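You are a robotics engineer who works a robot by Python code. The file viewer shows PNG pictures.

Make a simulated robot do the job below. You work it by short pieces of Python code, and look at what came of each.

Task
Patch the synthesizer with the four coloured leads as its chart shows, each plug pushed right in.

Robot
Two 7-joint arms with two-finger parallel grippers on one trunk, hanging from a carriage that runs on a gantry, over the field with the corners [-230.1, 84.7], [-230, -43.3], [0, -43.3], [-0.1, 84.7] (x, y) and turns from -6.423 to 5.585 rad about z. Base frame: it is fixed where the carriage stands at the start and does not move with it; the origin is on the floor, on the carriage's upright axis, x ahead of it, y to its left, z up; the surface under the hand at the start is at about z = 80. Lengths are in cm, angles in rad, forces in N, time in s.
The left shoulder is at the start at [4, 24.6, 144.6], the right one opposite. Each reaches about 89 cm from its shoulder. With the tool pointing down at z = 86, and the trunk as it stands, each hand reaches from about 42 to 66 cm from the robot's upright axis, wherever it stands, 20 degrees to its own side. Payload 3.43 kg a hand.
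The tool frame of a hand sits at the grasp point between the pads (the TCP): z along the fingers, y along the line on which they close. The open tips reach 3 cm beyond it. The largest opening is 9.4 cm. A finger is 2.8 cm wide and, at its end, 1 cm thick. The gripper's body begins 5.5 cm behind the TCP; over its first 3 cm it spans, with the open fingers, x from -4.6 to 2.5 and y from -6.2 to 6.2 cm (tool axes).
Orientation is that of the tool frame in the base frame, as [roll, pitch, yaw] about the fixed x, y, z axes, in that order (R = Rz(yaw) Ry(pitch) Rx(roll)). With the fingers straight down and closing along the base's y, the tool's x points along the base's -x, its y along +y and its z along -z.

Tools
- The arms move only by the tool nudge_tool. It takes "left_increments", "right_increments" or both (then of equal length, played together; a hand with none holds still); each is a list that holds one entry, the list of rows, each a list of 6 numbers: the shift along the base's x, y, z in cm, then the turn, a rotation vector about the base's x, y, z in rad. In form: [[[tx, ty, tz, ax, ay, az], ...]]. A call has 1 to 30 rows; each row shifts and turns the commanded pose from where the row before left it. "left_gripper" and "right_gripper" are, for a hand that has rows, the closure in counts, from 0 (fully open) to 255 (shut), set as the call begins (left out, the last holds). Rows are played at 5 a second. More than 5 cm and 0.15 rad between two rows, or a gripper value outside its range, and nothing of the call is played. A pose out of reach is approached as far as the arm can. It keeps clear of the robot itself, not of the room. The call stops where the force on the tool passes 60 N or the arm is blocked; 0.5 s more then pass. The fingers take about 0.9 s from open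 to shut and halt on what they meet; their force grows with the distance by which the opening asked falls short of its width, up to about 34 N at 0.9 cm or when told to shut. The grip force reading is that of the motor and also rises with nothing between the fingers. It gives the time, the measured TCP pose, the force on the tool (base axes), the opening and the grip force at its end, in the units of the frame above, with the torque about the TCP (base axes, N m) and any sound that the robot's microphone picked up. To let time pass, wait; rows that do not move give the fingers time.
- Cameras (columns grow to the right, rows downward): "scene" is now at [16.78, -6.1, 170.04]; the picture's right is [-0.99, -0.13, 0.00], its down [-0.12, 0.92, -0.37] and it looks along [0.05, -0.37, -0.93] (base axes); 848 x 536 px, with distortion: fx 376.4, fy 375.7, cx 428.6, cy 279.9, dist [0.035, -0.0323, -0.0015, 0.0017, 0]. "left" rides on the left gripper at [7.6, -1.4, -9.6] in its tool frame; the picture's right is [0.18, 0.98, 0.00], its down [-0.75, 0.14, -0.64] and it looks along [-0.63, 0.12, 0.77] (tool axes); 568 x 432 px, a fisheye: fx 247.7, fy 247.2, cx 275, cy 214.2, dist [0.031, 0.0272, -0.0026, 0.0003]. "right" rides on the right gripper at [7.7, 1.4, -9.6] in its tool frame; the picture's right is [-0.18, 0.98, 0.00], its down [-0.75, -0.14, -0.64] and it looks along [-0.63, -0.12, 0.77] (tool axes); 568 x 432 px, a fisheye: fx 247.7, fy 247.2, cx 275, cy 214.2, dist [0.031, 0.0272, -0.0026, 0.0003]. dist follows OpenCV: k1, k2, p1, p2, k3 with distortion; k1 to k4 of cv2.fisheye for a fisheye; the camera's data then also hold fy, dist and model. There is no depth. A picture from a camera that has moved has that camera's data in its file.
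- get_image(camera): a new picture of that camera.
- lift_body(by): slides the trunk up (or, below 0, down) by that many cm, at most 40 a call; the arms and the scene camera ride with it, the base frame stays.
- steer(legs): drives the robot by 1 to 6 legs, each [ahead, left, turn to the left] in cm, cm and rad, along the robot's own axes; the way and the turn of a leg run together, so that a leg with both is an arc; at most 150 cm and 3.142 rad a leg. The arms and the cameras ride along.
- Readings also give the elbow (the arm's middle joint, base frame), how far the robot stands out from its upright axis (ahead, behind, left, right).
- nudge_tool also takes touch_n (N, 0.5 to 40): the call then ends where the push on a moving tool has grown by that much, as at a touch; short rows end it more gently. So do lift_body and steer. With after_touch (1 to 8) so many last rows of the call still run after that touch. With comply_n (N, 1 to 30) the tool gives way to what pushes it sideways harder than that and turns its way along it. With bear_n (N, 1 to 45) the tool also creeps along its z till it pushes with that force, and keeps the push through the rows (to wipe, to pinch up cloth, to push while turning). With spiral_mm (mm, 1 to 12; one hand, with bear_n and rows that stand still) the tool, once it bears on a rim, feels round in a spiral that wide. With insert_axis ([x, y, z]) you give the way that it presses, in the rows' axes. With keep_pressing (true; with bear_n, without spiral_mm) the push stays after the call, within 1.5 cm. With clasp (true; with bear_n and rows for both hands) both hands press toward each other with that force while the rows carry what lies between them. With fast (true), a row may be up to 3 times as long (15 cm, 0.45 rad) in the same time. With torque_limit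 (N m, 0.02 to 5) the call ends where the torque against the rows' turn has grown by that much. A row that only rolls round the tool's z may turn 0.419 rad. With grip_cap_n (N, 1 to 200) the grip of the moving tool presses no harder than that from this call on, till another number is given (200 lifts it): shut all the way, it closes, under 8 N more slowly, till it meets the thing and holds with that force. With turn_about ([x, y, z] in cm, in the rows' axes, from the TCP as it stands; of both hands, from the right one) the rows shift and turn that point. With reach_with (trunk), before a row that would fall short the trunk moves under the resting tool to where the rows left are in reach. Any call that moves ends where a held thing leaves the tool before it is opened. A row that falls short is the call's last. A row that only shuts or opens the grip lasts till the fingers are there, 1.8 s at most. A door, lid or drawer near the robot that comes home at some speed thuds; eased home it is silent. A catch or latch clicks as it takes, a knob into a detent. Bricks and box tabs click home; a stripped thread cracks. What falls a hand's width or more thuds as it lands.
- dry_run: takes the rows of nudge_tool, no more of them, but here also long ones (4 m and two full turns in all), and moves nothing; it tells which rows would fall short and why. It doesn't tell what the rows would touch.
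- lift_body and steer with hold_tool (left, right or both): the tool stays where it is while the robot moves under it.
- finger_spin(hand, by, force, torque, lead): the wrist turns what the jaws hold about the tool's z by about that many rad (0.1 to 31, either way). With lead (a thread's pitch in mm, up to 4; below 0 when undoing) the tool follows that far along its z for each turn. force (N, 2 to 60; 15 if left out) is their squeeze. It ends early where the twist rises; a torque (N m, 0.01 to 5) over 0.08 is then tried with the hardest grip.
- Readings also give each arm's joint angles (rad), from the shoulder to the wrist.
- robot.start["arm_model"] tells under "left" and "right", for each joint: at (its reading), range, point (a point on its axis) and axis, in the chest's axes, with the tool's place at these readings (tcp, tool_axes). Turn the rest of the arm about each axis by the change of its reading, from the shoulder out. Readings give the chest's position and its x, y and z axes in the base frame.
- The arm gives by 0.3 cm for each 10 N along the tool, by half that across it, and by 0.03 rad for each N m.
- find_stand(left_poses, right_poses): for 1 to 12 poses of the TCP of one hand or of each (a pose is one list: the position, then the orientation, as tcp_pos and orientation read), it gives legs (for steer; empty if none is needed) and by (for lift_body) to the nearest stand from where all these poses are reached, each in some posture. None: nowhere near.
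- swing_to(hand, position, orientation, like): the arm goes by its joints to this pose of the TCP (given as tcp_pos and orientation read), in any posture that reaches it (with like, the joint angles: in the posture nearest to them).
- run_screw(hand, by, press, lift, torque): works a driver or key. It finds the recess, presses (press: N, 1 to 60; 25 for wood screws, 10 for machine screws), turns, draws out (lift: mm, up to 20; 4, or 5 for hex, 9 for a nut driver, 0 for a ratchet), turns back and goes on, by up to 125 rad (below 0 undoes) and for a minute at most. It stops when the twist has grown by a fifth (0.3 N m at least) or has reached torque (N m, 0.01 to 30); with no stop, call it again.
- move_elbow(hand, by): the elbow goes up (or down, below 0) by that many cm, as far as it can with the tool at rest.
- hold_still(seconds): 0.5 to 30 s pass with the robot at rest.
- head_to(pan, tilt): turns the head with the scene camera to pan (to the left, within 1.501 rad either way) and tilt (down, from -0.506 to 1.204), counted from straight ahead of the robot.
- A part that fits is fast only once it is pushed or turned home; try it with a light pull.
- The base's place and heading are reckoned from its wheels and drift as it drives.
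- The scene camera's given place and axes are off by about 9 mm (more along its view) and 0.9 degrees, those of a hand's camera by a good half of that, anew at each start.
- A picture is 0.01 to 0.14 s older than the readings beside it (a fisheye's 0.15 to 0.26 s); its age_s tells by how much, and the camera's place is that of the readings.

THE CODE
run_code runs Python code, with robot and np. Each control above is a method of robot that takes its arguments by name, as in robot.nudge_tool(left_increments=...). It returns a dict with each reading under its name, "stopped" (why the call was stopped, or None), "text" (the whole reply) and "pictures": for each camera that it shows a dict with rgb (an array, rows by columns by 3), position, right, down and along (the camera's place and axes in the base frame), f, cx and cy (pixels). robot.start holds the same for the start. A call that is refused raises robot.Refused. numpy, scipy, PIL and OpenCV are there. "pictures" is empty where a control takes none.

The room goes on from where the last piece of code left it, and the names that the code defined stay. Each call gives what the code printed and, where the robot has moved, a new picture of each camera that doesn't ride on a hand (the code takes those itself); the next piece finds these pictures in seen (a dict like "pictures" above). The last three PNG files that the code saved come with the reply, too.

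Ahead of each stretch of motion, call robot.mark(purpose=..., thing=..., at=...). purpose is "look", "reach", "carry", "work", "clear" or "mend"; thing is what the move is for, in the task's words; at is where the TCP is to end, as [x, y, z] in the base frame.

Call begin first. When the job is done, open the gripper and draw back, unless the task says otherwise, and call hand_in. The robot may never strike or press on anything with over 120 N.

Request:
begin()

```text
The code runs in /workdir/runs/start0.
time_s: 0.0
left_tcp_pos: [51.52, -6.49, 112.57]
left_orientation: [-3.141, 0.0, -3.141]
left_wrist_force: [0.5, -0.3, -0.2]
left_wrist_torque: [-0.01, 0.0, 0.0]
left_opening: 9.4
left_grasp_force: 0.1
left_joint angles: [0.593, -0.284, -0.604, 1.353, 0.3, -2.011, 0.377]
left_elbow: [24.26, 13.44, 119.46]
right_tcp_pos: [34.42, -38.8, 113.74]
right_orientation: [3.141, 0.0, -3.141]
right_wrist_force: [0.8, -0.1, 0.2]
right_wrist_torque: [-0.01, -0.01, 0.0]
right_opening: 9.38
right_grasp_force: 0.0
right_joint angles: [-0.62, 2.073, 0.206, 2.231, -0.958, 0.051, 2.457]
right_elbow: [16.63, -53.83, 156.64]
trunk travel left (down, up): [-59.9, 18.2]
robot x, y, heading: [0.09, 0.36, -0.001]
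stands out: [56.6, 9.4, 31.7, 62.5]
chest position: [-0.08, -0.09, 144.72]
chest axes: [[1.0, 0.0, 0.0], [0.0, 1.0, 0.0], [0.0, 0.0, 1.0]]
head pan, tilt: [-1.44, 1.189]
at 0 s; pictures: scene
```

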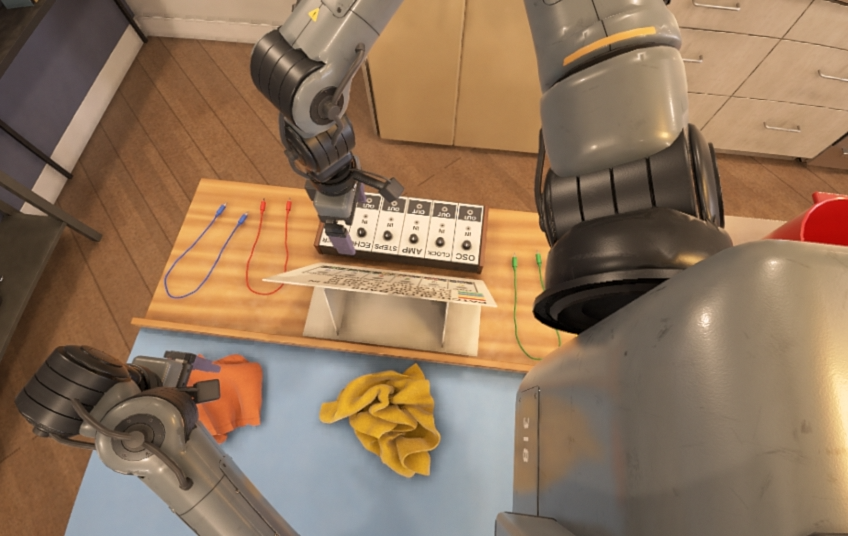

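```python
import pprint
from PIL import Image
print({k:v for k,v in robot.start.items() if k not in('pictures','text')})
for c in ['scene','left','right']:
    r=robot.get_image(camera=c)
    p=r['pictures'][c]
    print(c,{k:v for k,v in p.items() if k!='rgb'})
    im=Image.fromarray(p['rgb']); im=im.resize((im.width*2,im.height*2),Image.LANCZOS); im.save(f'{c}0.png')
```

```text
{'stopped': None, 'time_s': 0.0, 'left_tcp_pos': [51.52, -6.49, 112.57], 'left_orientation': [-3.141, 0.0, -3.141], 'left_wrist_force': [0.5, -0.3, -0.2], 'left_wrist_torque': [-0.01, 0.0, 0.0], 'left_opening': 9.4, 'left_grasp_force': 0.1, 'left_joint angles': [0.593, -0.284, -0.604, 1.353, 0.3, -2.011, 0.377], 'left_elbow': [24.26, 13.44, 119.46], 'right_tcp_pos': [34.42, -38.8, 113.74], 'right_orientation': [3.141, 0.0, -3.141], 'right_wrist_force': [0.8, -0.1, 0.2], 'right_wrist_torque': [-0.01, -0.01, 0.0], 'right_opening': 9.38, 'right_grasp_force': 0.0, 'right_joint angles': [-0.62, 2.073, 0.206, 2.231, -0.958, 0.051, 2.457], 'right_elbow': [16.63, -53.83, 156.64], 'trunk travel left (down, up)': [-59.9, 18.2], 'robot x, y, heading': [0.09, 0.36, -0.001], 'stands out': [56.6, 9.4, 31.7, 62.5], 'chest position': [-0.08, -0.09, 144.72], 'chest axes': [[1.0, 0.0, 0.0], [0.0, 1.0, 0.0], [0.0, 0.0, 1.0]], 'head pan, tilt': [-1.44, 1.189], 'arm_model': {'left': {'at': [0.59306, -0.28431, -0.60319, 1.35315, 0.2995, -2.0101, 0.37629], 'range': [[-1.15192, 2.96706], [-0.40143, 2.56563], [-2.56563, 2.56563], [0.03491, 2.51327], [-1.46608, 1.46608], [-2.00713, 2.00713], [-3.00197, 3.00197]], 'point': [[4.0, 17.32, 0.0], [4.0, 24.62, 0.0], [9.45, 21.77, -8.09], [24.03, 13.41, -25.11], [44.97, -3.84, -16.43], [51.54, -6.44, -13.11], [51.54, -6.44, -18.61]], 'axis': [[0.0, -1.0, 0.0], [0.8292, 0.0, 0.559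], [-0.5365, 0.2805, 0.7959], [-0.5995, -0.7905, -0.1255], [-0.3956, 0.1564, 0.905], [-0.3675, -0.93, 0.0001], [-0.0002, 0.0001, 1.0]], 'slides': [False, False, False, False, False, False, False], 'tcp': [51.55, -6.44, -32.11], 'tool_axes': [[-1.0, -0.0001, -0.0002], [-0.0001, 1.0, -0.0001], [0.0002, -0.0001, -1.0]]}, 'right': {'at': [-0.61924, 2.07328, 0.20665, 2.23123, -0.95888, 0.05131, 2.45707], 'range': [[-1.15192, 2.96706], [-0.40143, 2.56563], [-2.56563, 2.56563], [0.03491, 2.51327], [-1.46608, 1.46608], [-2.00713, 2.00713], [-3.00197, 3.00197]], 'point': [[4.0, -17.32, 0.0], [4.0, -24.62, 0.0], [6.84, -33.53, 3.99], [16.29, -54.0, 11.97], [34.0, -38.55, -4.1], [34.31, -38.8, -11.91], [34.31, -38.8, -17.41]], 'axis': [[0.0, -1.0, 0.0], [-0.8143, 0.0, 0.5804], [0.2795, -0.8764, 0.3922], [0.3307, 0.4713, 0.8176], [0.7737, -0.6315, 0.0511], [0.6323, 0.7747, 0.0003], [0.0, 0.0003, -1.0]], 'slides': [False, False, False, False, False, False, False], 'tcp': [34.31, -38.79, -30.91], 'tool_axes': [[-1.0, 0.0, 0.0], [0.0, 1.0, 0.0003], [0.0, 0.0003, -1.0]]}}}
scene {'position': array([ 16.78,  -6.1 , 170.04]), 'right': array([-0.9916, -0.1297,  0.    ]), 'down': array([-0.1203,  0.9198, -0.3735]), 'along': array([ 0.0485, -0.3704, -0.9276]), 'f': 376.4, 'cx': 428.6, 'cy': 279.9, 'fy': 375.7, 'dist': array([ 0.035 , -0.0323, -0.0015,  0.0017,  0.    ]), 'model': 'radial', 'age_s': 0.034}
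left {'position': array([ 44.04,  -7.79, 122.21]), 'right': array([-1.840e-01,  9.829e-01,  1.000e-04]), 'down': array([0.7535, 0.1409, 0.6422]), 'along': array([ 0.6312,  0.1182, -0.7665]), 'f': 247.7, 'cx': 275.0, 'cy': 214.2, 'fy': 247.2, 'dist': array([ 0.031 ,  0.0272, -0.0026,  0.0003]), 'model': 'fisheye', 'age_s': 0.204}
right {'position': array([ 26.76, -37.34, 123.46]), 'right': array([ 1.841e-01,  9.829e-01, -6.000e-04]), 'down': array([ 0.7534, -0.1408,  0.6424]), 'along': array([ 0.6313, -0.1188, -0.7664]), 'f': 247.7, 'cx': 275.0, 'cy': 214.2, 'fy': 247.2, 'dist': array([ 0.031 ,  0.0272, -0.0026,  0.0003]), 'model': 'fisheye', 'age_s': 0.199}
at 0 s; pictures: scene0.png, left0.png, right0.png
```

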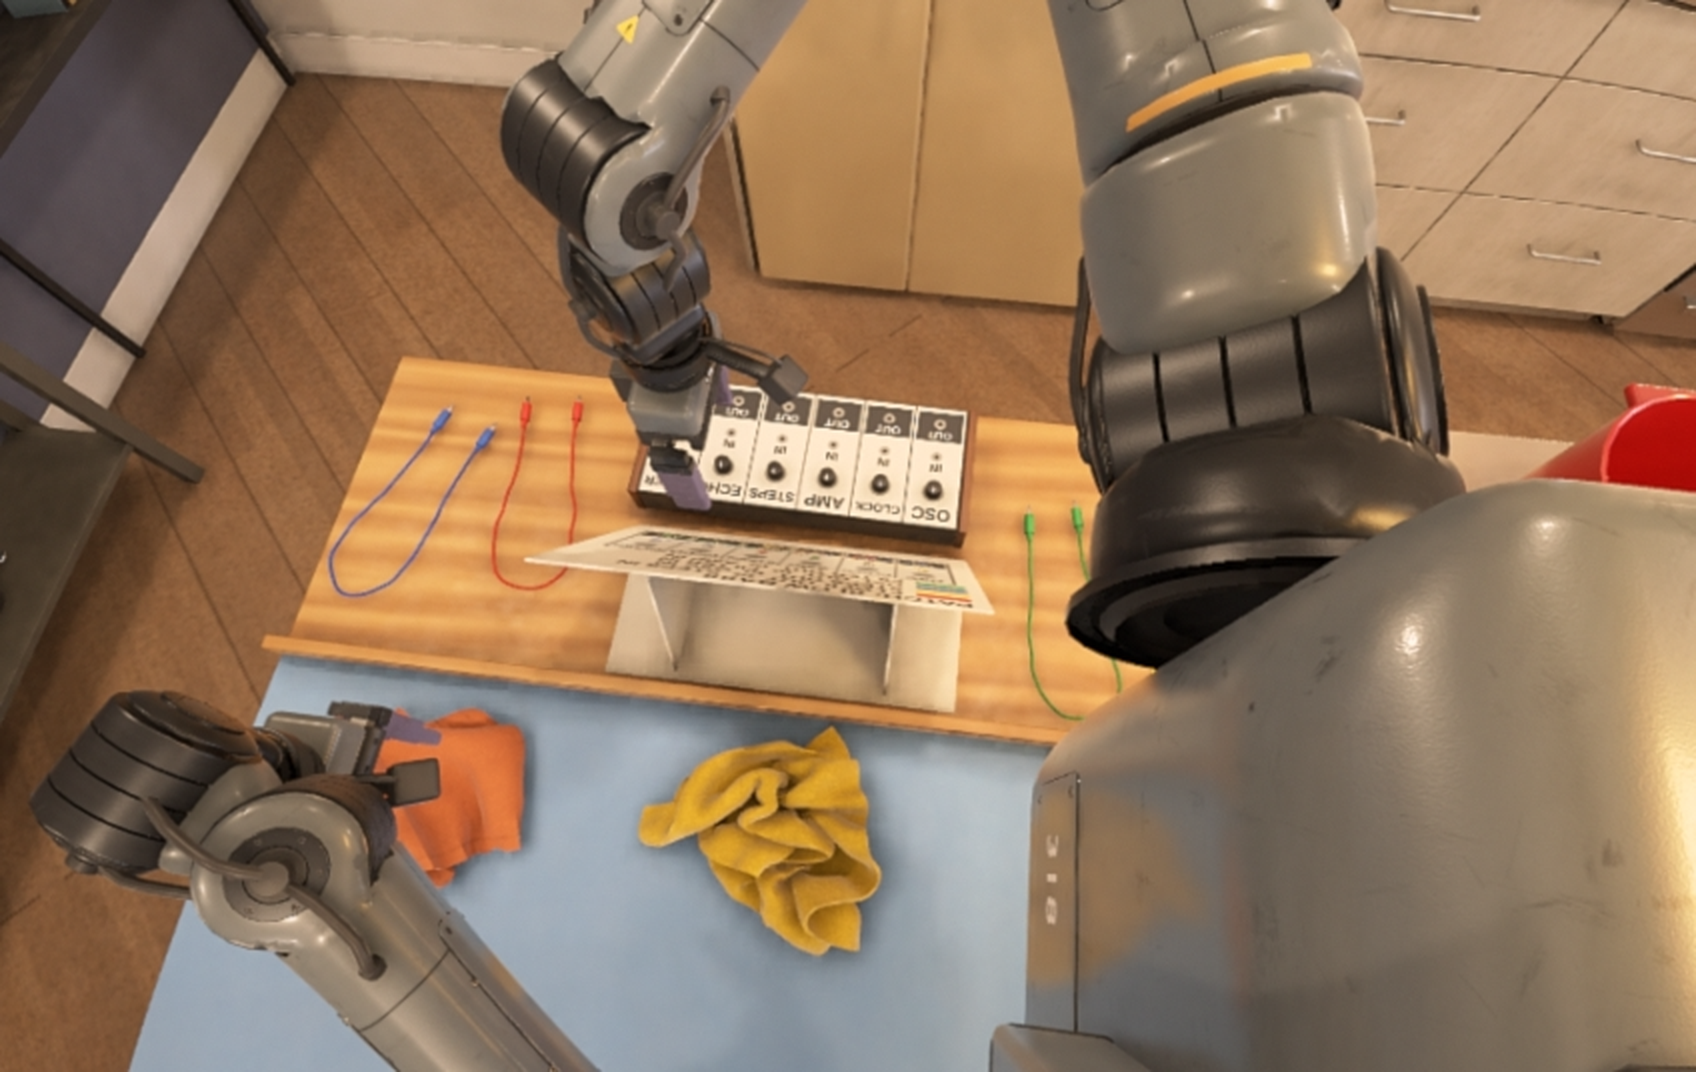

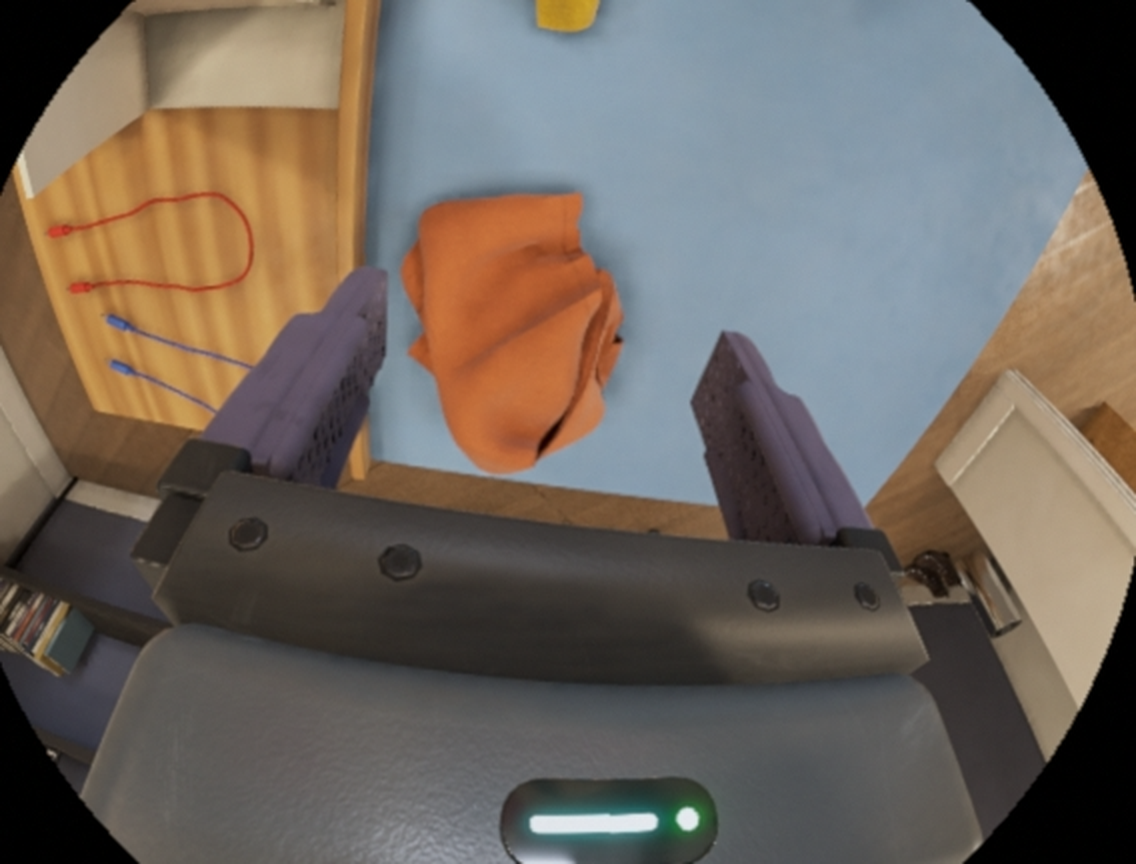

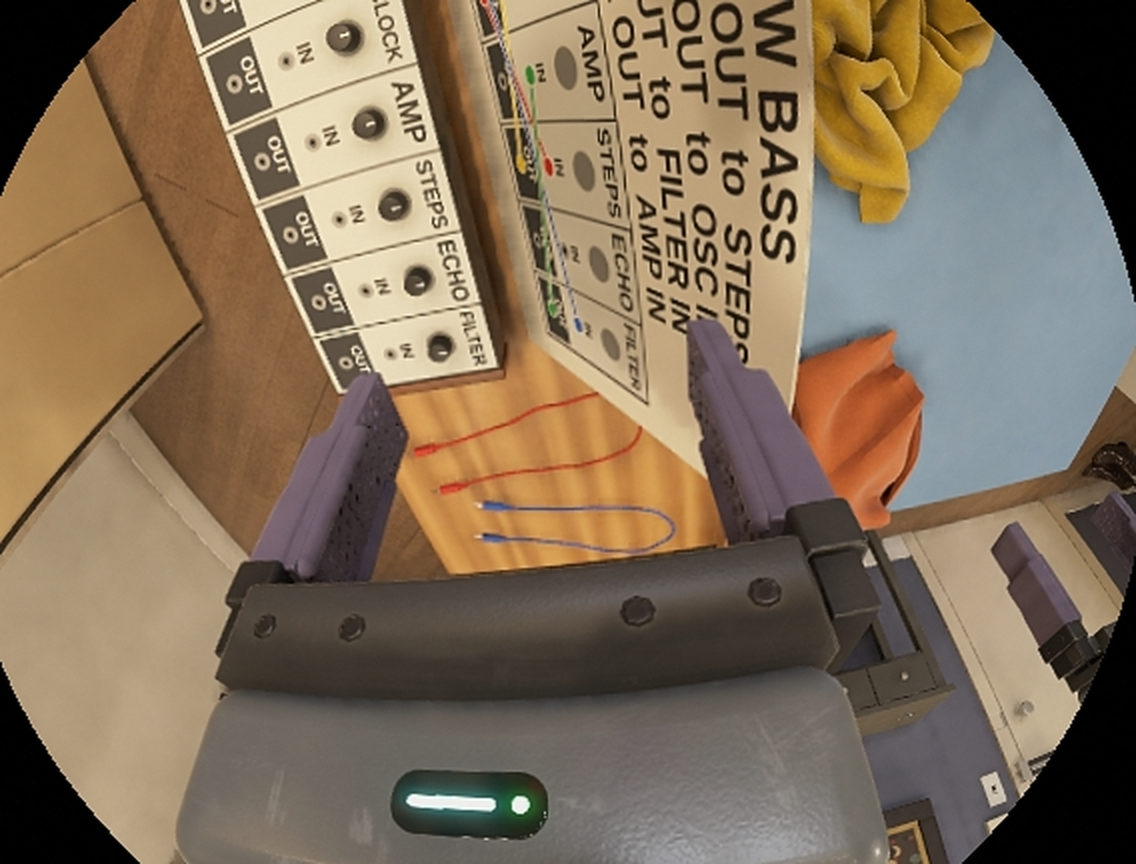

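```python
import cv2
from scipy.spatial.transform import Rotation as Rot
np.set_printoptions(precision=3,suppress=True)
def ray(p,uv):
    K=np.array([[p['f'],0,p['cx']],[0,p['fy'],p['cy']],[0,0,1.]])
    pt=np.array(uv,float).reshape(1,1,2)
    if p['model']=='fisheye':
        n=cv2.fisheye.undistortPoints(pt,K,np.array(p['dist'],float).reshape(4,1))[0,0]
    else:
        n=cv2.undistortPoints(pt,K,np.array(p['dist'],float))[0,0]
    d=n[0]*p['right']+n[1]*p['down']+p['along']
    return np.array(p['position'],float),d/np.linalg.norm(d)
def proj(p,X):
    X=np.atleast_2d(np.array(X,float))-p['position']
    c=np.stack([X@p['right'],X@p['down'],X@p['along']],1)
    K=np.array([[p['f'],0,p['cx']],[0,p['fy'],p['cy']],[0,0,1.]])
    if p['model']=='fisheye':
        r=np.hypot(c[:,0],c[:,1]);th=np.arctan2(r,c[:,2]);k=p['dist']
        td=th*(1+k[0]*th**2+k[1]*th**4+k[2]*th**6+k[3]*th**8)
        s=td/np.maximum(r,1e-9)
        o=np.stack([p['cx']+p['f']*c[:,0]*s,p['cy']+p['fy']*c[:,1]*s],1)
    else:
        o=cv2.projectPoints(c,np.zeros(3),np.zeros(3),K,np.array(p['dist'],float))[0][:,0]
    return o if len(o)>1 else o[0]
def onz(p,uv,z):
    o,d=ray(p,uv);return o+d*(z-o[2])/d[2]
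def tri(*obs):
    A=np.zeros((3,3));b=np.zeros(3);rs=[]
    for p,uv in obs:
        o,d=ray(p,uv);M=np.eye(3)-np.outer(d,d);A+=M;b+=M@o;rs.append((o,M))
    X=np.linalg.solve(A,b)
    return X,[round(float(np.linalg.norm(M@(X-o))),2) for o,M in rs]
def snap(c):
    return robot.get_image(camera=c)['pictures'][c]
def snapavg(c,n=6):
    ps=[snap(c) for _ in range(n)]
    p=dict(ps[-1]);p['rgb']=np.mean([q['rgb'].astype(float) for q in ps],0).round().astype(np.uint8);return p
def crop(p,box,s,name,grid=True,rot=0,pts=None):
    x0,y0,x1,y1=box
    im=cv2.resize(p['rgb'][y0:y1,x0:x1],None,fx=s,fy=s,interpolation=cv2.INTER_CUBIC)
    im=np.ascontiguousarray(im)
    if pts is not None:
        for q in np.atleast_2d(pts):
            cv2.drawMarker(im,(int(round((q[0]-x0+.5)*s-.5)),int(round((q[1]-y0+.5)*s-.5))),(0,255,255),cv2.MARKER_CROSS,9,1)
    if grid:
        st=10 if s>=5 else 20 if s>=3 else 50
        for x in range((x0//st+1)*st,x1,st):
            X=int((x-x0+.5)*s);cv2.line(im,(X,0),(X,8),(0,255,0),1);cv2.putText(im,str(x),(X-12,20),0,.4,(0,255,0),1)
        for y in range((y0//st+1)*st,y1,st):
            Y=int((y-y0+.5)*s);cv2.line(im,(0,Y),(8,Y),(0,255,0),1);cv2.putText(im,str(y),(10,Y+4),0,.4,(0,255,0),1)
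    Image.fromarray(np.rot90(im,rot)).save(name)
S0=snapavg('scene');L0=snapavg('left');R0=snapavg('right')
crop(S0,(150,170,400,330),6,'a.png');crop(S0,(340,170,590,370),6,'b.png');crop(R0,(70,0,420,300),4,'c.png')
```

```text
at 0 s; pictures: a.png, b.png, c.png
```

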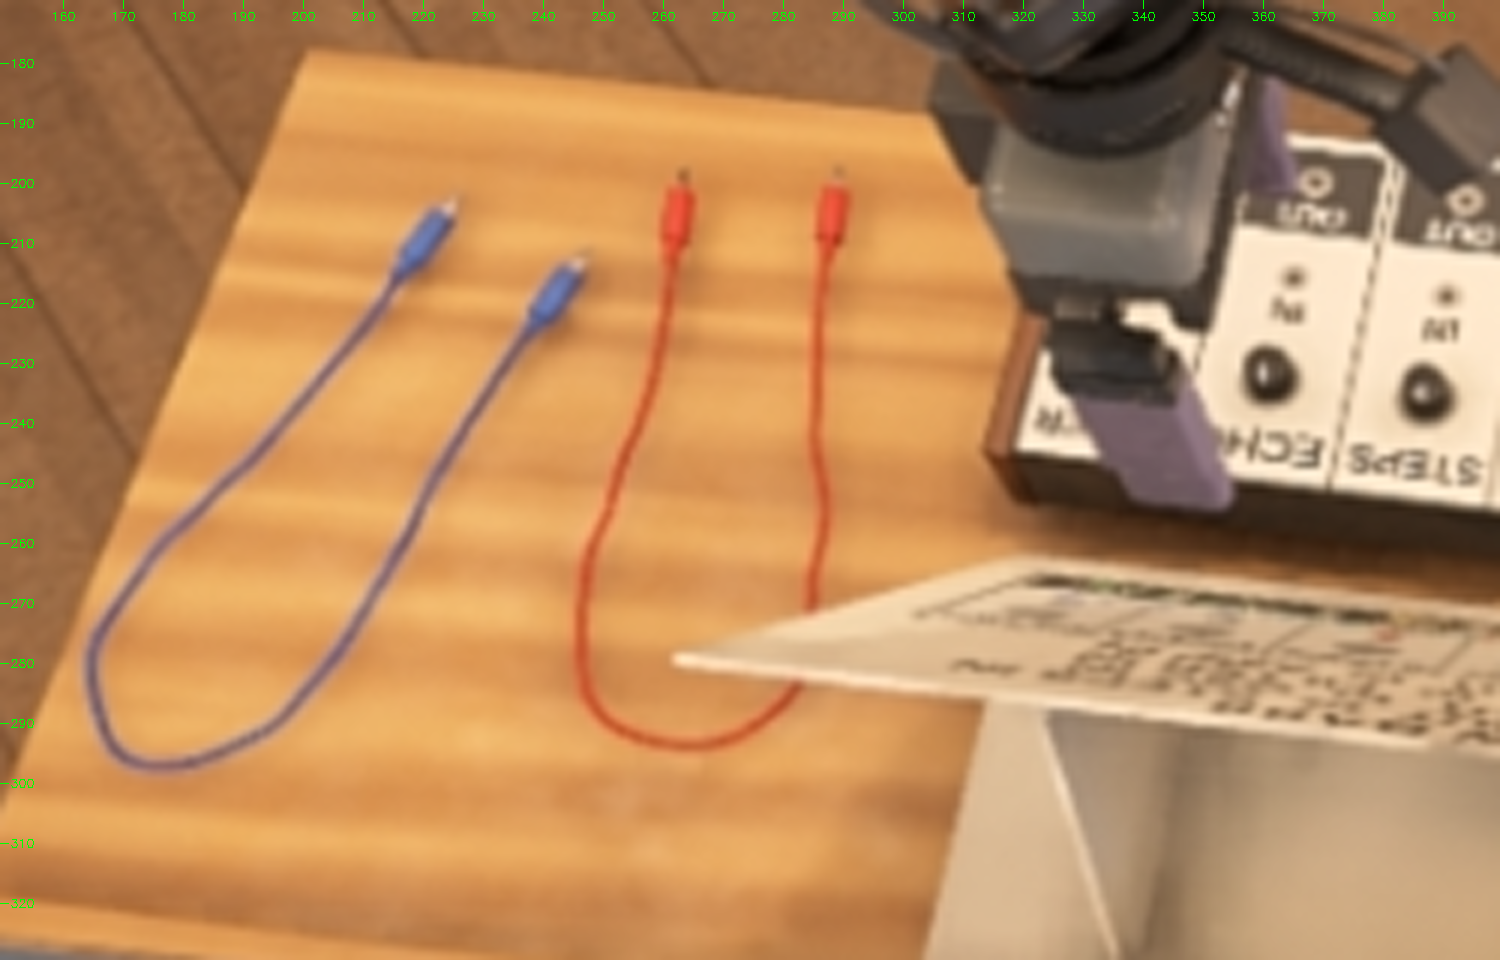

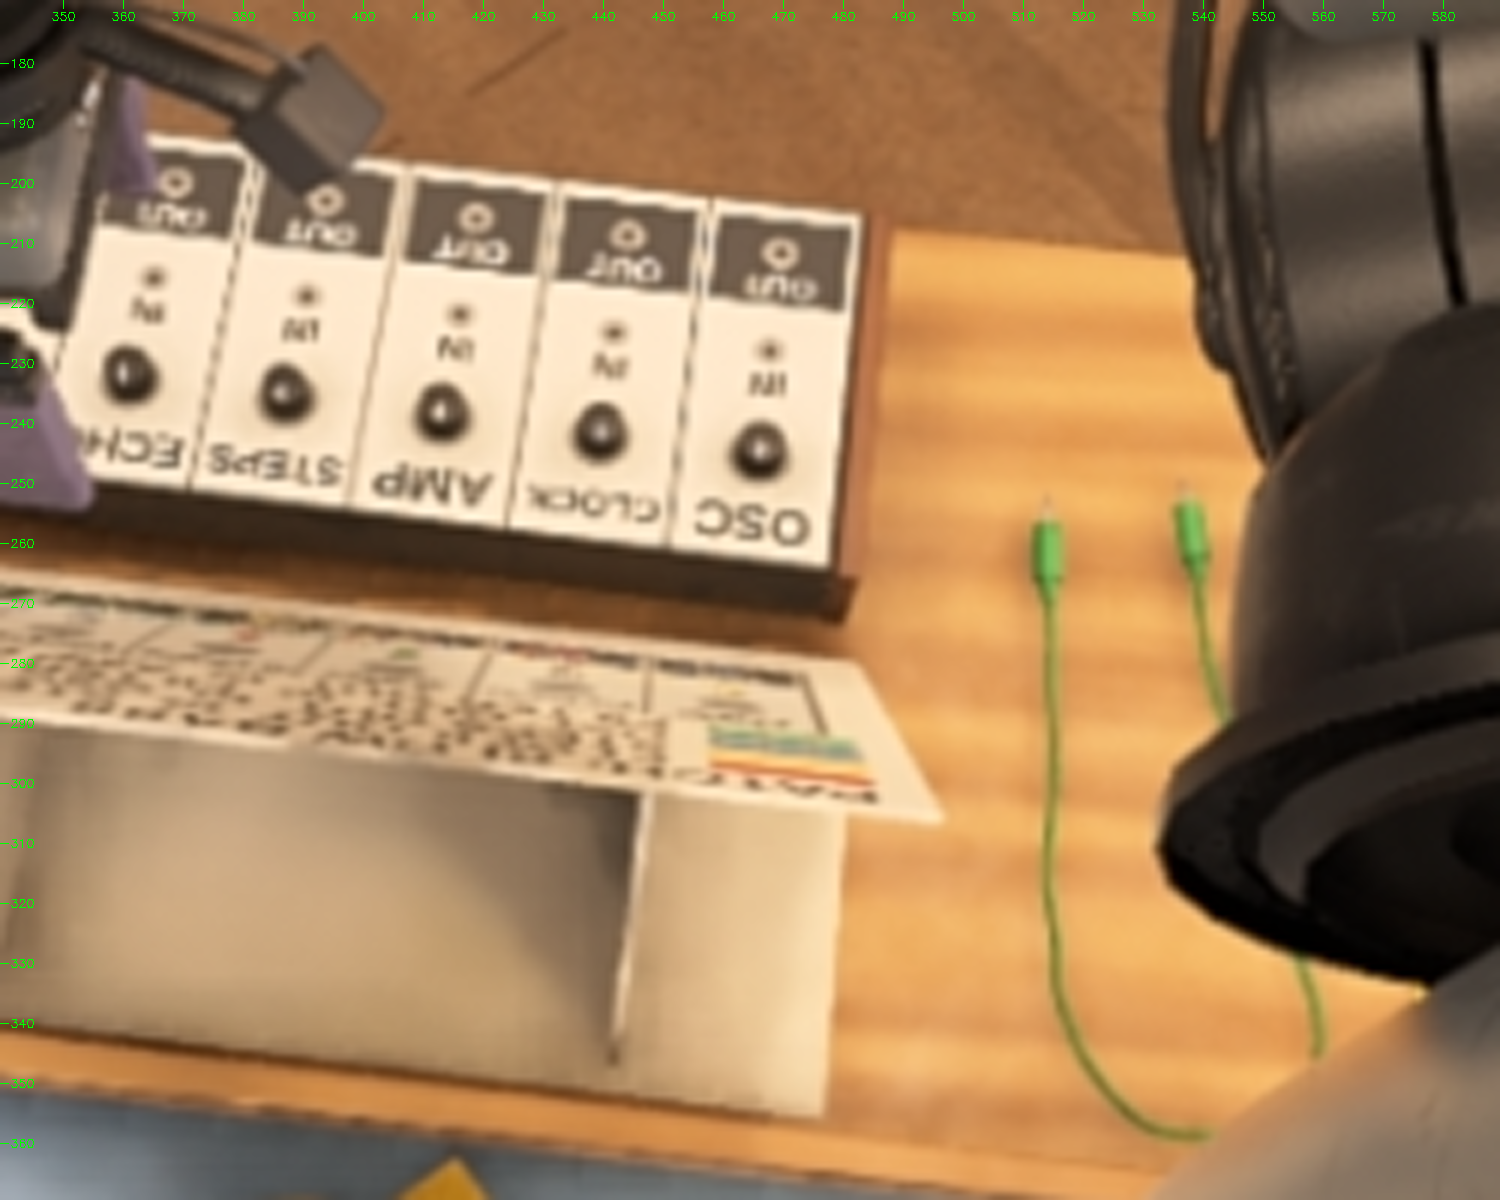

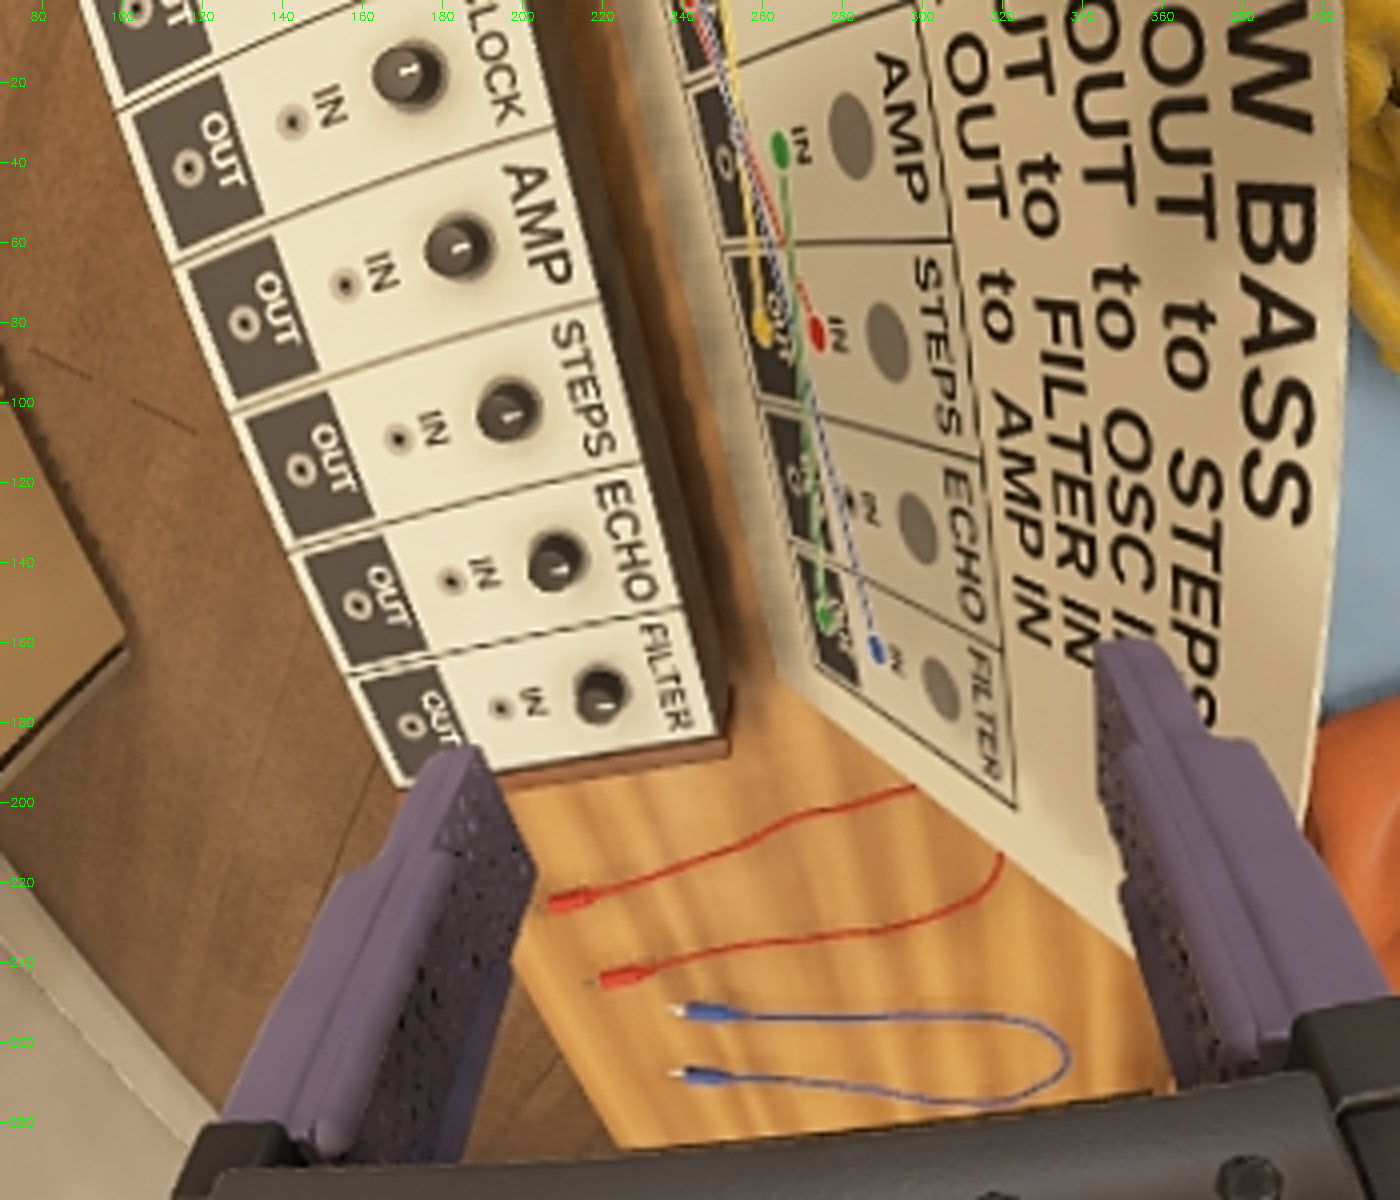

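```python
def cp(box,s,X,Y): return (box[0]+(X+.5)/s-.5, box[1]+(Y+.5)/s-.5)
A=lambda X,Y:cp((150,170),6,X,Y);B=lambda X,Y:cp((340,170),6,X,Y);C=lambda X,Y:cp((70,0),4,X,Y);Lf=lambda X,Y:cp((0,0),2,X,Y)
pairs={'CLOCK_OUT':(B(627,236),C(188,168)),'CLOCK_IN':(B(614,332),C(292,122)),
'AMP_OUT':(B(476,218),C(245,323)),'AMP_IN':(B(460,314),C(345,286)),
'STEPS_OUT':(B(326,200),C(301,470)),'STEPS_IN':(B(307,296),C(399,439)),
'ECHO_OUT':(B(176,182),C(357,604)),'ECHO_IN':(B(154,278),C(452,581)),
'red1':(A(833,215),C(570,902)),'red2':(A(678,215),C(620,976)),'blue1':(A(556,293),C(706,1013)),'blue2':(A(424,238),C(705,1076)),
'chartbl':(A(1020,556),C(778,674)),'synthcorner':(A(1015,447),C(715,735))}
for k,(a,b) in pairs.items(): print(k,tri((S0,a),(R0,b)))
for k,l in [('red1',(60,231)),('red2',(82,288)),('blue1',(119,323)),('blue2',(122,368))]:
    print(k,tri((S0,pairs[k][0]),(R0,pairs[k][1]),(L0,Lf(*l))),tri((R0,pairs[k][1]),(L0,Lf(*l))))
print('chart top',tri((S0,A(672,658)),(L0,Lf(28,197))))
for k,uv in [('g1',B(1047,552)),('g2',B(1191,533)),('tablecorner',A(307,50)),('edge',B(1190,258)),('edge2',(760,217)),('chartbr',B(860,663)),('back',(132,321)),('back2',(525,370))]: print(k,onz(S0,uv,80))
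```

```text
CLOCK_OUT (array([ 19.846, -61.445,  83.762]), [0.06, 0.06])
CLOCK_IN (array([ 19.854, -56.616,  83.495]), [0.02, 0.02])
AMP_OUT (array([ 26.729, -61.988,  82.965]), [0.04, 0.04])
AMP_IN (array([ 26.813, -57.284,  82.364]), [0.0, 0.0])
STEPS_OUT (array([ 34.769, -65.922,  76.862]), [0.0, 0.0])
STEPS_IN (array([ 33.914, -57.661,  81.74 ]), [0.06, 0.06])
ECHO_OUT (array([ 40.272, -61.544,  83.955]), [0.11, 0.11])
ECHO_IN (array([ 40.498, -56.8  ,  83.444]), [0.13, 0.13])
red1 (array([ 63.709, -59.914,  79.184]), [0.21, 0.21])
red2 (array([ 71.194, -59.229,  78.628]), [0.18, 0.18])
blue1 (array([ 75.502, -54.345,  78.806]), [0.26, 0.26])
blue2 (array([ 82.534, -56.399,  78.72 ]), [0.21, 0.21])
chartbl (array([ 51.442, -44.285,  77.75 ]), [0.1, 0.1])
synthcorner (array([ 50.664, -46.861,  83.891]), [0.25, 0.25])
red1 (array([ 61.021, -58.01 ,  82.174]), [0.98, 0.54, 1.15]) (array([ 60.489, -58.078,  82.136]), [0.74, 0.74])
red2 (array([ 68.125, -57.455,  81.647]), [1.1, 0.43, 1.12]) (array([ 67.398, -57.438,  81.754]), [0.63, 0.63])
blue1 (array([ 72.481, -53.037,  81.491]), [1.13, 0.5, 1.13]) (array([ 71.689, -53.091,  81.678]), [0.64, 0.64])
blue2 (array([ 79.134, -55.038,  81.453]), [1.25, 0.37, 1.18]) (array([ 78.033, -54.936,  81.802]), [0.55, 0.55])
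chart top (array([ 48.727, -26.892, 108.169]), [0.51, 0.51])
g1 [ -0.067 -50.098  80.   ]
g2 [ -6.248 -51.819  80.   ]
tablecorner [ 90.48  -64.825  80.   ]
edge [ -5.848 -65.876  80.   ]
edge2 [-65.748 -72.048  80.   ]
chartbr [  7.614 -43.814  80.   ]
back [ 92.348 -21.703  80.   ]
back2 [ -3.852 -22.354  80.   ]
at 0 s; pictures: none, as the robot has not moved
```

```python
from scipy.optimize import least_squares
AM=robot.start['arm_model']
def rotm(a,t):
    a=np.array(a,float);a=a/np.linalg.norm(a);K=np.array([[0,-a[2],a[1]],[a[2],0,-a[0]],[-a[1],a[0],0]])
    return np.eye(3)+np.sin(t)*K+(1-np.cos(t))*K@K
def Rz(t): return rotm([0,0,1],t)
_M={h:dict(at=np.array(AM[h]['at']),pt=np.array(AM[h]['point']),ax=np.array([np.array(a)/np.linalg.norm(a) for a in AM[h]['axis']]),tcp=np.array(AM[h]['tcp']),R=np.array(AM[h]['tool_axes']).T,rg=np.array(AM[h]['range'])) for h in AM}
for h in _M:
    _M[h]['K']=[np.array([[0,-a[2],a[1]],[a[2],0,-a[0]],[-a[1],a[0],0]]) for a in _M[h]['ax']]
    _M[h]['K2']=[K@K for K in _M[h]['K']]
I3=np.eye(3)
def fk(h,q,st):
    m=_M[h];c,s=np.cos(st[3]),np.sin(st[3]);R=np.array([[c,-s,0],[s,c,0],[0,0,1.]]);t=np.array(st[:3],float);P=[];Ax=[]
    for i in range(7):
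        P.append(R@m['pt'][i]+t);Ax.append(R@m['ax'][i])
        d=q[i]-m['at'][i];Ri=I3+np.sin(d)*m['K'][i]+(1-np.cos(d))*m['K2'][i]
        t=t+R@(m['pt'][i]-Ri@m['pt'][i]);R=R@Ri
    return R@m['tcp']+t,R@m['R'],np.array(P),np.array(Ax)
def ik(h,p,R,st,q0,it=60,center=0.0):
    m=_M[h];q=np.array(q0,float);lo,hi=m['rg'].T;mid=(lo+hi)/2;hw=(hi-lo)/2
    for k in range(it):
        x,Rc,P,Ax=fk(h,q,st)
        e=np.r_[(p-x)/30,cv2.Rodrigues(R@Rc.T)[0].ravel()]
        J=np.vstack([np.cross(Ax,x-P).T/30,Ax.T])
        n=np.linalg.norm(e)
        if n<1e-3 and (center==0 or k>it-12):break
        Ji=J.T@np.linalg.inv(J@J.T+(1e-4+0.02*min(n,1))*np.eye(6))
        dq=Ji@e
        if center and k<it-12: dq+=(np.eye(7)-Ji@J)@(-center*((q-mid)/hw)**5)
        dq*=min(1,.4/np.abs(dq).max());q=np.clip(q+dq,lo,hi)
    return q,n
def margin(h,q):
    lo,hi=_M[h]['rg'].T;return np.minimum(q-lo,hi-q).min()
rng=np.random.default_rng(0)
def iks(h,p,R,st,N=8):
    lo,hi=_M[h]['rg'].T;out=[]
    for i in range(N):
        q,n=ik(h,p,R,st,lo+(hi-lo)*(.15+.7*rng.random(7)),center=.3)
        if n<3e-3: out.append((margin(h,q),q))
    return sorted(out,key=lambda a:-a[0])
def frame(z,x):
    z=np.array(z,float);x=np.array(x,float);z/=np.linalg.norm(z);x=x-z*(x@z);x/=np.linalg.norm(x);return np.stack([x,np.cross(z,x),z],1)
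def Rpick(al,yaw=0,case='B'):
    s=1 if case=='B' else -1
    return Rz(yaw)@frame([0,-np.sin(al),-np.cos(al)],s*np.array([0,-np.cos(al),np.sin(al)]))
def Rins(al,yaw=0,case='B'): return Rz(yaw)@rotm([1,0,0],np.pi/2)@Rpick(al,0,case)
def rpy(R): return Rot.from_matrix(R).as_euler('xyz').tolist()
def Rof(o): return Rot.from_euler('xyz',o).as_matrix()
al=np.radians(45)
import time
for case in 'AB':
  for name,picks,ins in [('red',[(62,-58),(69,-58)],[(33.5,-56),(20,-61)]),('blue',[(74,-53),(81,-55)],[(47,-56),(13,-61)]),('green',[(0,-50),(-6,-52)],[(27,-56),(47,-61)]),('yellow',[(-17,-55),(-24,-55)],[(13,-56),(33.5,-61)])]:
    ps=[]
    for xy in picks:
        R=Rpick(al,0,case);ps.append(list(np.r_[xy,81.2]-3*R[:,2])+rpy(R))
    for xy in ins:
        R=Rins(al,0,case);ps.append(list(np.r_[xy,86.5]-3*R[:,2])+rpy(R))
    for h in ['left','right']:
        r=robot.find_stand(**{h+'_poses':[[float(v) for v in p] for p in ps]})
        print(case,name,h,r['text'][:300])
```

```text
A red left legs: [[0.0, -37.5, 0.0], [0.0, 0.0, -1.047]]
by: -20.0
A red right legs: [[0.0, -7.5, 0.0], [0.0, 0.0, 0.524]]
by: -40.0
A blue left legs: [[0.0, -15.0, 0.0], [0.0, 0.0, -1.571]]
by: -40.0
A blue right legs: [[0.0, -22.5, 0.0], [0.0, 0.0, 1.047]]
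by: -20.0
A green left legs: [[-0.02, -42.95, 0.0], [0.0, 0.0, -1.047]]
by: -20.0
A green right legs: [[0.0, -7.5, 0.0]]
by: -20.0
A yellow left legs: [[-7.52, -42.96, 0.0], [0.0, 0.0, -1.047]]
by: -10.0
A yellow right legs: [[0.0, -7.5, 0.0], [0.0, 0.0, 0.262]]
by: -20.0
B red left legs: [[0.0, -37.5, 0.0], [0.0, 0.0, -1.047]]
by: -20.0
B red right legs: [[0.0, -7.5, 0.0], [0.0, 0.0, 0.524]]
by: -40.0
B blue left legs: [[0.0, -15.0, 0.0], [0.0, 0.0, -1.571]]
by: -40.0
B blue right legs: [[-0.02, -42.95, 0.0], [0.0, 0.0, 1.047]]
by: -30.0
B green left legs: [[0.0, -37.5, 0.0], [0.0, 0.0, -1.047]]
by: -20.0
B green right legs: [[0.0, -22.5, 0.0], [0.0, 0.0, 0.524]]
by: -10.0
B yellow left legs: [[-15.02, -42.96, 0.0], [0.0, 0.0, -1.047]]
by: -20.0
B yellow right legs: [[0.0, -7.5, 0.0]]
by: -20.0
at 0 s; pictures: scene
```

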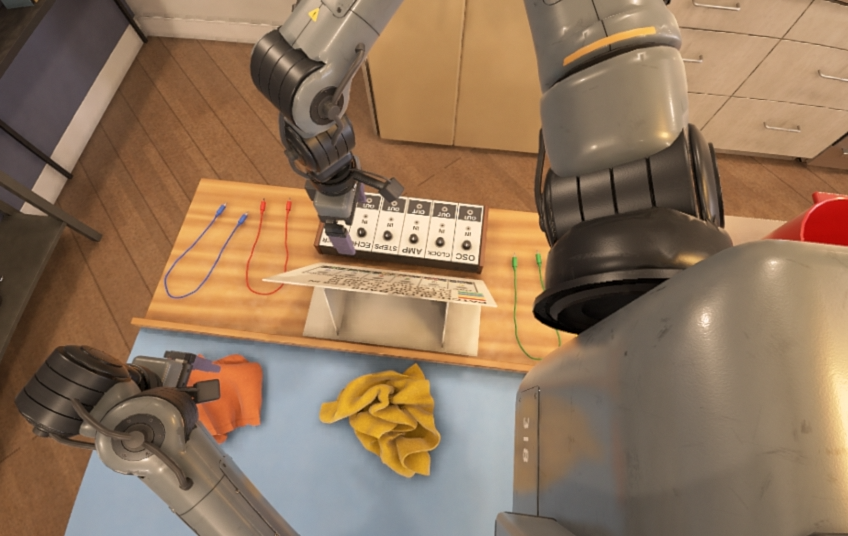

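```python
t0=time.time()
PK={'r1':(62,-58),'b2':(81,-55),'g1':(0,-50),'y2':(-24,-55)}
JK={'OSCi':(13,-56),'OSCo':(13,-61),'STi':(33.5,-56),'Fi':(47,-56),'Fo':(47,-61)}
def ev(h,st,al,case,psi=0):
    o={}
    for k,xy in PK.items():
        R=Rpick(al,0,case);s=iks(h,np.r_[xy,81.2]-3*R[:,2],R,st,3);o[k]=round(s[0][0],2) if s else None
    for k,xy in JK.items():
        R=Rins(al,psi,case);s=iks(h,np.r_[xy,86.5]-3*R[:,2],R,st,3);o[k]=round(s[0][0],2) if s else None
    return o
for y in [-43,-30]:
  for z in [144,134,124]:
    for hd in [0,.4,.8,1.2]:
        print(y,z,hd,{k:(float(v) if v is not None else None) for k,v in ev('right',(0,y,z,hd),al,'B').items()})
print(time.time()-t0)
```

```text
-43 144 0 {'r1': None, 'b2': None, 'g1': None, 'y2': None, 'OSCi': 0.54, 'OSCo': 0.55, 'STi': 0.86, 'Fi': 0.07, 'Fo': 0.73}
-43 144 0.4 {'r1': None, 'b2': None, 'g1': None, 'y2': 0.03, 'OSCi': 0.5, 'OSCo': 0.54, 'STi': 0.67, 'Fi': 0.97, 'Fo': 0.51}
-43 144 0.8 {'r1': 0.2, 'b2': None, 'g1': None, 'y2': None, 'OSCi': 0.57, 'OSCo': 0.48, 'STi': 0.65, 'Fi': 0.86, 'Fo': 0.93}
-43 144 1.2 {'r1': 0.22, 'b2': None, 'g1': 0.14, 'y2': None, 'OSCi': 0.27, 'OSCo': 0.21, 'STi': 0.09, 'Fi': 0.37, 'Fo': 0.22}
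-43 134 0 {'r1': None, 'b2': None, 'g1': None, 'y2': None, 'OSCi': 0.19, 'OSCo': 0.24, 'STi': 0.56, 'Fi': 0.64, 'Fo': 0.55}
-43 134 0.4 {'r1': 0.14, 'b2': None, 'g1': None, 'y2': None, 'OSCi': None, 'OSCo': 0.22, 'STi': 0.35, 'Fi': 0.7, 'Fo': 0.71}
-43 134 0.8 {'r1': 0.03, 'b2': None, 'g1': 0.01, 'y2': 0.07, 'OSCi': 0.29, 'OSCo': 0.38, 'STi': 0.33, 'Fi': None, 'Fo': 0.21}
-43 134 1.2 {'r1': 0.33, 'b2': 0.46, 'g1': None, 'y2': None, 'OSCi': 0.26, 'OSCo': None, 'STi': 0.11, 'Fi': 0.15, 'Fo': 0.06}
-43 124 0 {'r1': 0.18, 'b2': None, 'g1': None, 'y2': None, 'OSCi': None, 'OSCo': None, 'STi': 0.33, 'Fi': 0.0, 'Fo': 0.55}
-43 124 0.4 {'r1': None, 'b2': None, 'g1': None, 'y2': None, 'OSCi': None, 'OSCo': None, 'STi': None, 'Fi': 0.47, 'Fo': 0.49}
-43 124 0.8 {'r1': 0.15, 'b2': 0.33, 'g1': None, 'y2': None, 'OSCi': None, 'OSCo': 0.1, 'STi': 0.07, 'Fi': 0.17, 'Fo': 0.41}
-43 124 1.2 {'r1': None, 'b2': 0.33, 'g1': None, 'y2': None, 'OSCi': 0.24, 'OSCo': None, 'STi': None, 'Fi': 0.12, 'Fo': None}
-30 144 0 {'r1': None, 'b2': None, 'g1': 0.01, 'y2': 0.07, 'OSCi': 0.63, 'OSCo': 0.71, 'STi': 0.69, 'Fi': 0.66, 'Fo': 0.66}
-30 144 0.4 {'r1': 0.45, 'b2': None, 'g1': 0.07, 'y2': 0.28, 'OSCi': 0.66, 'OSCo': 0.76, 'STi': 0.39, 'Fi': 1.12, 'Fo': 1.17}
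-30 144 0.8 {'r1': 0.44, 'b2': None, 'g1': 0.17, 'y2': 0.31, 'OSCi': 0.48, 'OSCo': 0.43, 'STi': 0.13, 'Fi': 0.71, 'Fo': 0.54}
-30 144 1.2 {'r1': 0.2, 'b2': None, 'g1': None, 'y2': 0.05, 'OSCi': 0.12, 'OSCo': 0.03, 'STi': 0.14, 'Fi': 0.16, 'Fo': 0.07}
-30 134 0 {'r1': 0.32, 'b2': None, 'g1': None, 'y2': None, 'OSCi': 0.16, 'OSCo': 0.4, 'STi': 0.02, 'Fi': 0.0, 'Fo': 0.51}
-30 134 0.4 {'r1': 0.21, 'b2': None, 'g1': None, 'y2': None, 'OSCi': 0.35, 'OSCo': 0.45, 'STi': 0.51, 'Fi': 0.56, 'Fo': 0.9}
-30 134 0.8 {'r1': 0.37, 'b2': None, 'g1': None, 'y2': None, 'OSCi': 0.37, 'OSCo': None, 'STi': 0.45, 'Fi': 0.61, 'Fo': 0.43}
-30 134 1.2 {'r1': 0.35, 'b2': 0.43, 'g1': 0.12, 'y2': 0.2, 'OSCi': 0.02, 'OSCo': None, 'STi': None, 'Fi': None, 'Fo': None}
-30 124 0 {'r1': 0.15, 'b2': None, 'g1': None, 'y2': None, 'OSCi': 0.05, 'OSCo': 0.15, 'STi': None, 'Fi': 0.53, 'Fo': 0.02}
-30 124 0.4 {'r1': None, 'b2': None, 'g1': None, 'y2': None, 'OSCi': 0.08, 'OSCo': 0.2, 'STi': 0.27, 'Fi': 0.59, 'Fo': 0.69}
-30 124 0.8 {'r1': 0.28, 'b2': 0.4, 'g1': None, 'y2': None, 'OSCi': None, 'OSCo': 0.13, 'STi': 0.23, 'Fi': 0.55, 'Fo': 0.49}
-30 124 1.2 {'r1': 0.45, 'b2': 0.27, 'g1': None, 'y2': 0.13, 'OSCi': None, 'OSCo': None, 'STi': None, 'Fi': 0.01, 'Fo': None}
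5.843542814254761
at 0 s; pictures: none, as the robot has not moved
```

```python
def rows_to(p0,R0,p1,R1):
    return [float(v) for v in np.r_[np.array(p1)-np.array(p0),Rot.from_matrix(R1@R0.T).as_rotvec()]]
st0=(-0.08,-0.09,144.72,0)
pL=np.array(robot.start['left_tcp_pos']);RL=Rof(robot.start['left_orientation'])
pR=np.array(robot.start['right_tcp_pos']);RR=Rof(robot.start['right_orientation'])
R1=frame([0,-1,-.3],[-1,0,0])
rows=[rows_to(pL,RL,[30,5,95],R1),rows_to([30,5,95],R1,[0,0,90],R1)]+[[0,0,3,0,0,0]]*16
r=robot.dry_run(left_increments=[rows]);print(r['text']);print({k:v for k,v in r.items() if k!='text'})
for uv in [(515,400),(515,450),(513,500),(525,372)]: print(ray(S0,uv),onz(S0,uv,144),onz(S0,uv,125),onz(S0,uv,110))
```

```text
left hand would fall short: row 1, 2, 3, 4, 5, 6, 7, 8, 9, 10, 11, 12, 13, 14, 15, 16, 17, 18 (row 1: the arm would meet the robot's body; short by 29.1 cm and 1.239 rad; no clear posture reaches the last pose from here; with reach_with the robot looks for a place from which the rows are in reach)
{'stopped': None, 'left hand would fall short': "row 1, 2, 3, 4, 5, 6, 7, 8, 9, 10, 11, 12, 13, 14, 15, 16, 17, 18 (row 1: the arm would meet the robot's body; short by 29.1 cm and 1.239 rad; no clear posture reaches the last pose from here; with reach_with the robot looks for a place from which the rows are in reach)", 'pictures': {}}
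(array([ 16.78,  -6.1 , 170.04]), array([-0.201, -0.1  , -0.974])) [ 11.401  -8.764 144.   ] [  7.477 -10.708 125.   ] [  4.379 -12.242 110.   ]
(array([ 16.78,  -6.1 , 170.04]), array([-0.207,  0.013, -0.978])) [ 11.28   -5.761 144.   ] [  7.267  -5.513 125.   ] [  4.099  -5.318 110.   ]
(array([ 16.78,  -6.1 , 170.04]), array([-0.205,  0.116, -0.972])) [ 11.288  -3.005 144.   ] [  7.28   -0.747 125.   ] [  4.116   1.036 110.   ]
(array([ 16.78,  -6.1 , 170.04]), array([-0.22 , -0.169, -0.961])) [ 10.809 -10.667 144.   ] [  6.452 -14.    125.   ] [  3.012 -16.631 110.   ]
at 0 s; pictures: scene
```

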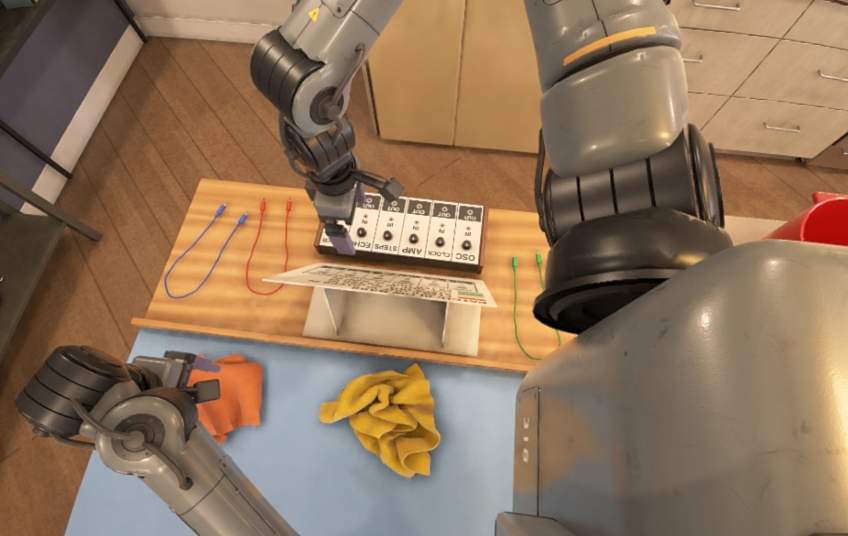

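```python
for zt in [90,100,105,110,115,120,125,130]:
    R1=frame([0,1,-.15],[0,0,-1])
    Rm=frame([0,1,-1],[0,0,-1])
    rows=[rows_to(pR,RR,[25,-30,105],Rm),rows_to([25,-30,105],Rm,[5,-25,zt],R1)]+[[-1,5,0,0,0,0]]*5
    r=robot.dry_run(right_increments=[rows]);print(zt,r['text'])
```

```text
90 every row is in reach
100 every row is in reach
105 every row is in reach
110 every row is in reach
115 right hand would fall short: row 5, 6, 7 (row 5: joint 4 at its end (1 is at the shoulder); short by 1.7 cm and 0.0 rad; another posture of the arm reaches the last pose; with reach_with the robot looks for a place from which the rows are in reach)
120 right hand would fall short: row 3, 4, 5, 6, 7 (row 3: joint 4 at its end (1 is at the shoulder); short by 3.1 cm and 0.0 rad; the last pose is in reach with the trunk moved by 5.0 cm; with reach_with the robot looks for a place from which the rows are in reach)
125 right hand would fall short: row 2, 3, 4, 5, 6, 7 (row 2: joint 4 at its end (1 is at the shoulder); short by 5.5 cm and 0.122 rad; the last pose is in reach with the trunk moved by 10.0 cm; with reach_with the robot looks for a place from which the rows are in reach)
130 right hand would fall short: row 2, 3, 4, 5, 6, 7 (row 2: joint 4 at its end (1 is at the shoulder); short by 12.5 cm and 0.244 rad; the last pose is in reach with the trunk moved by 15.0 cm; with reach_with the robot looks for a place from which the rows are in reach)
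at 0 s; pictures: scene
```

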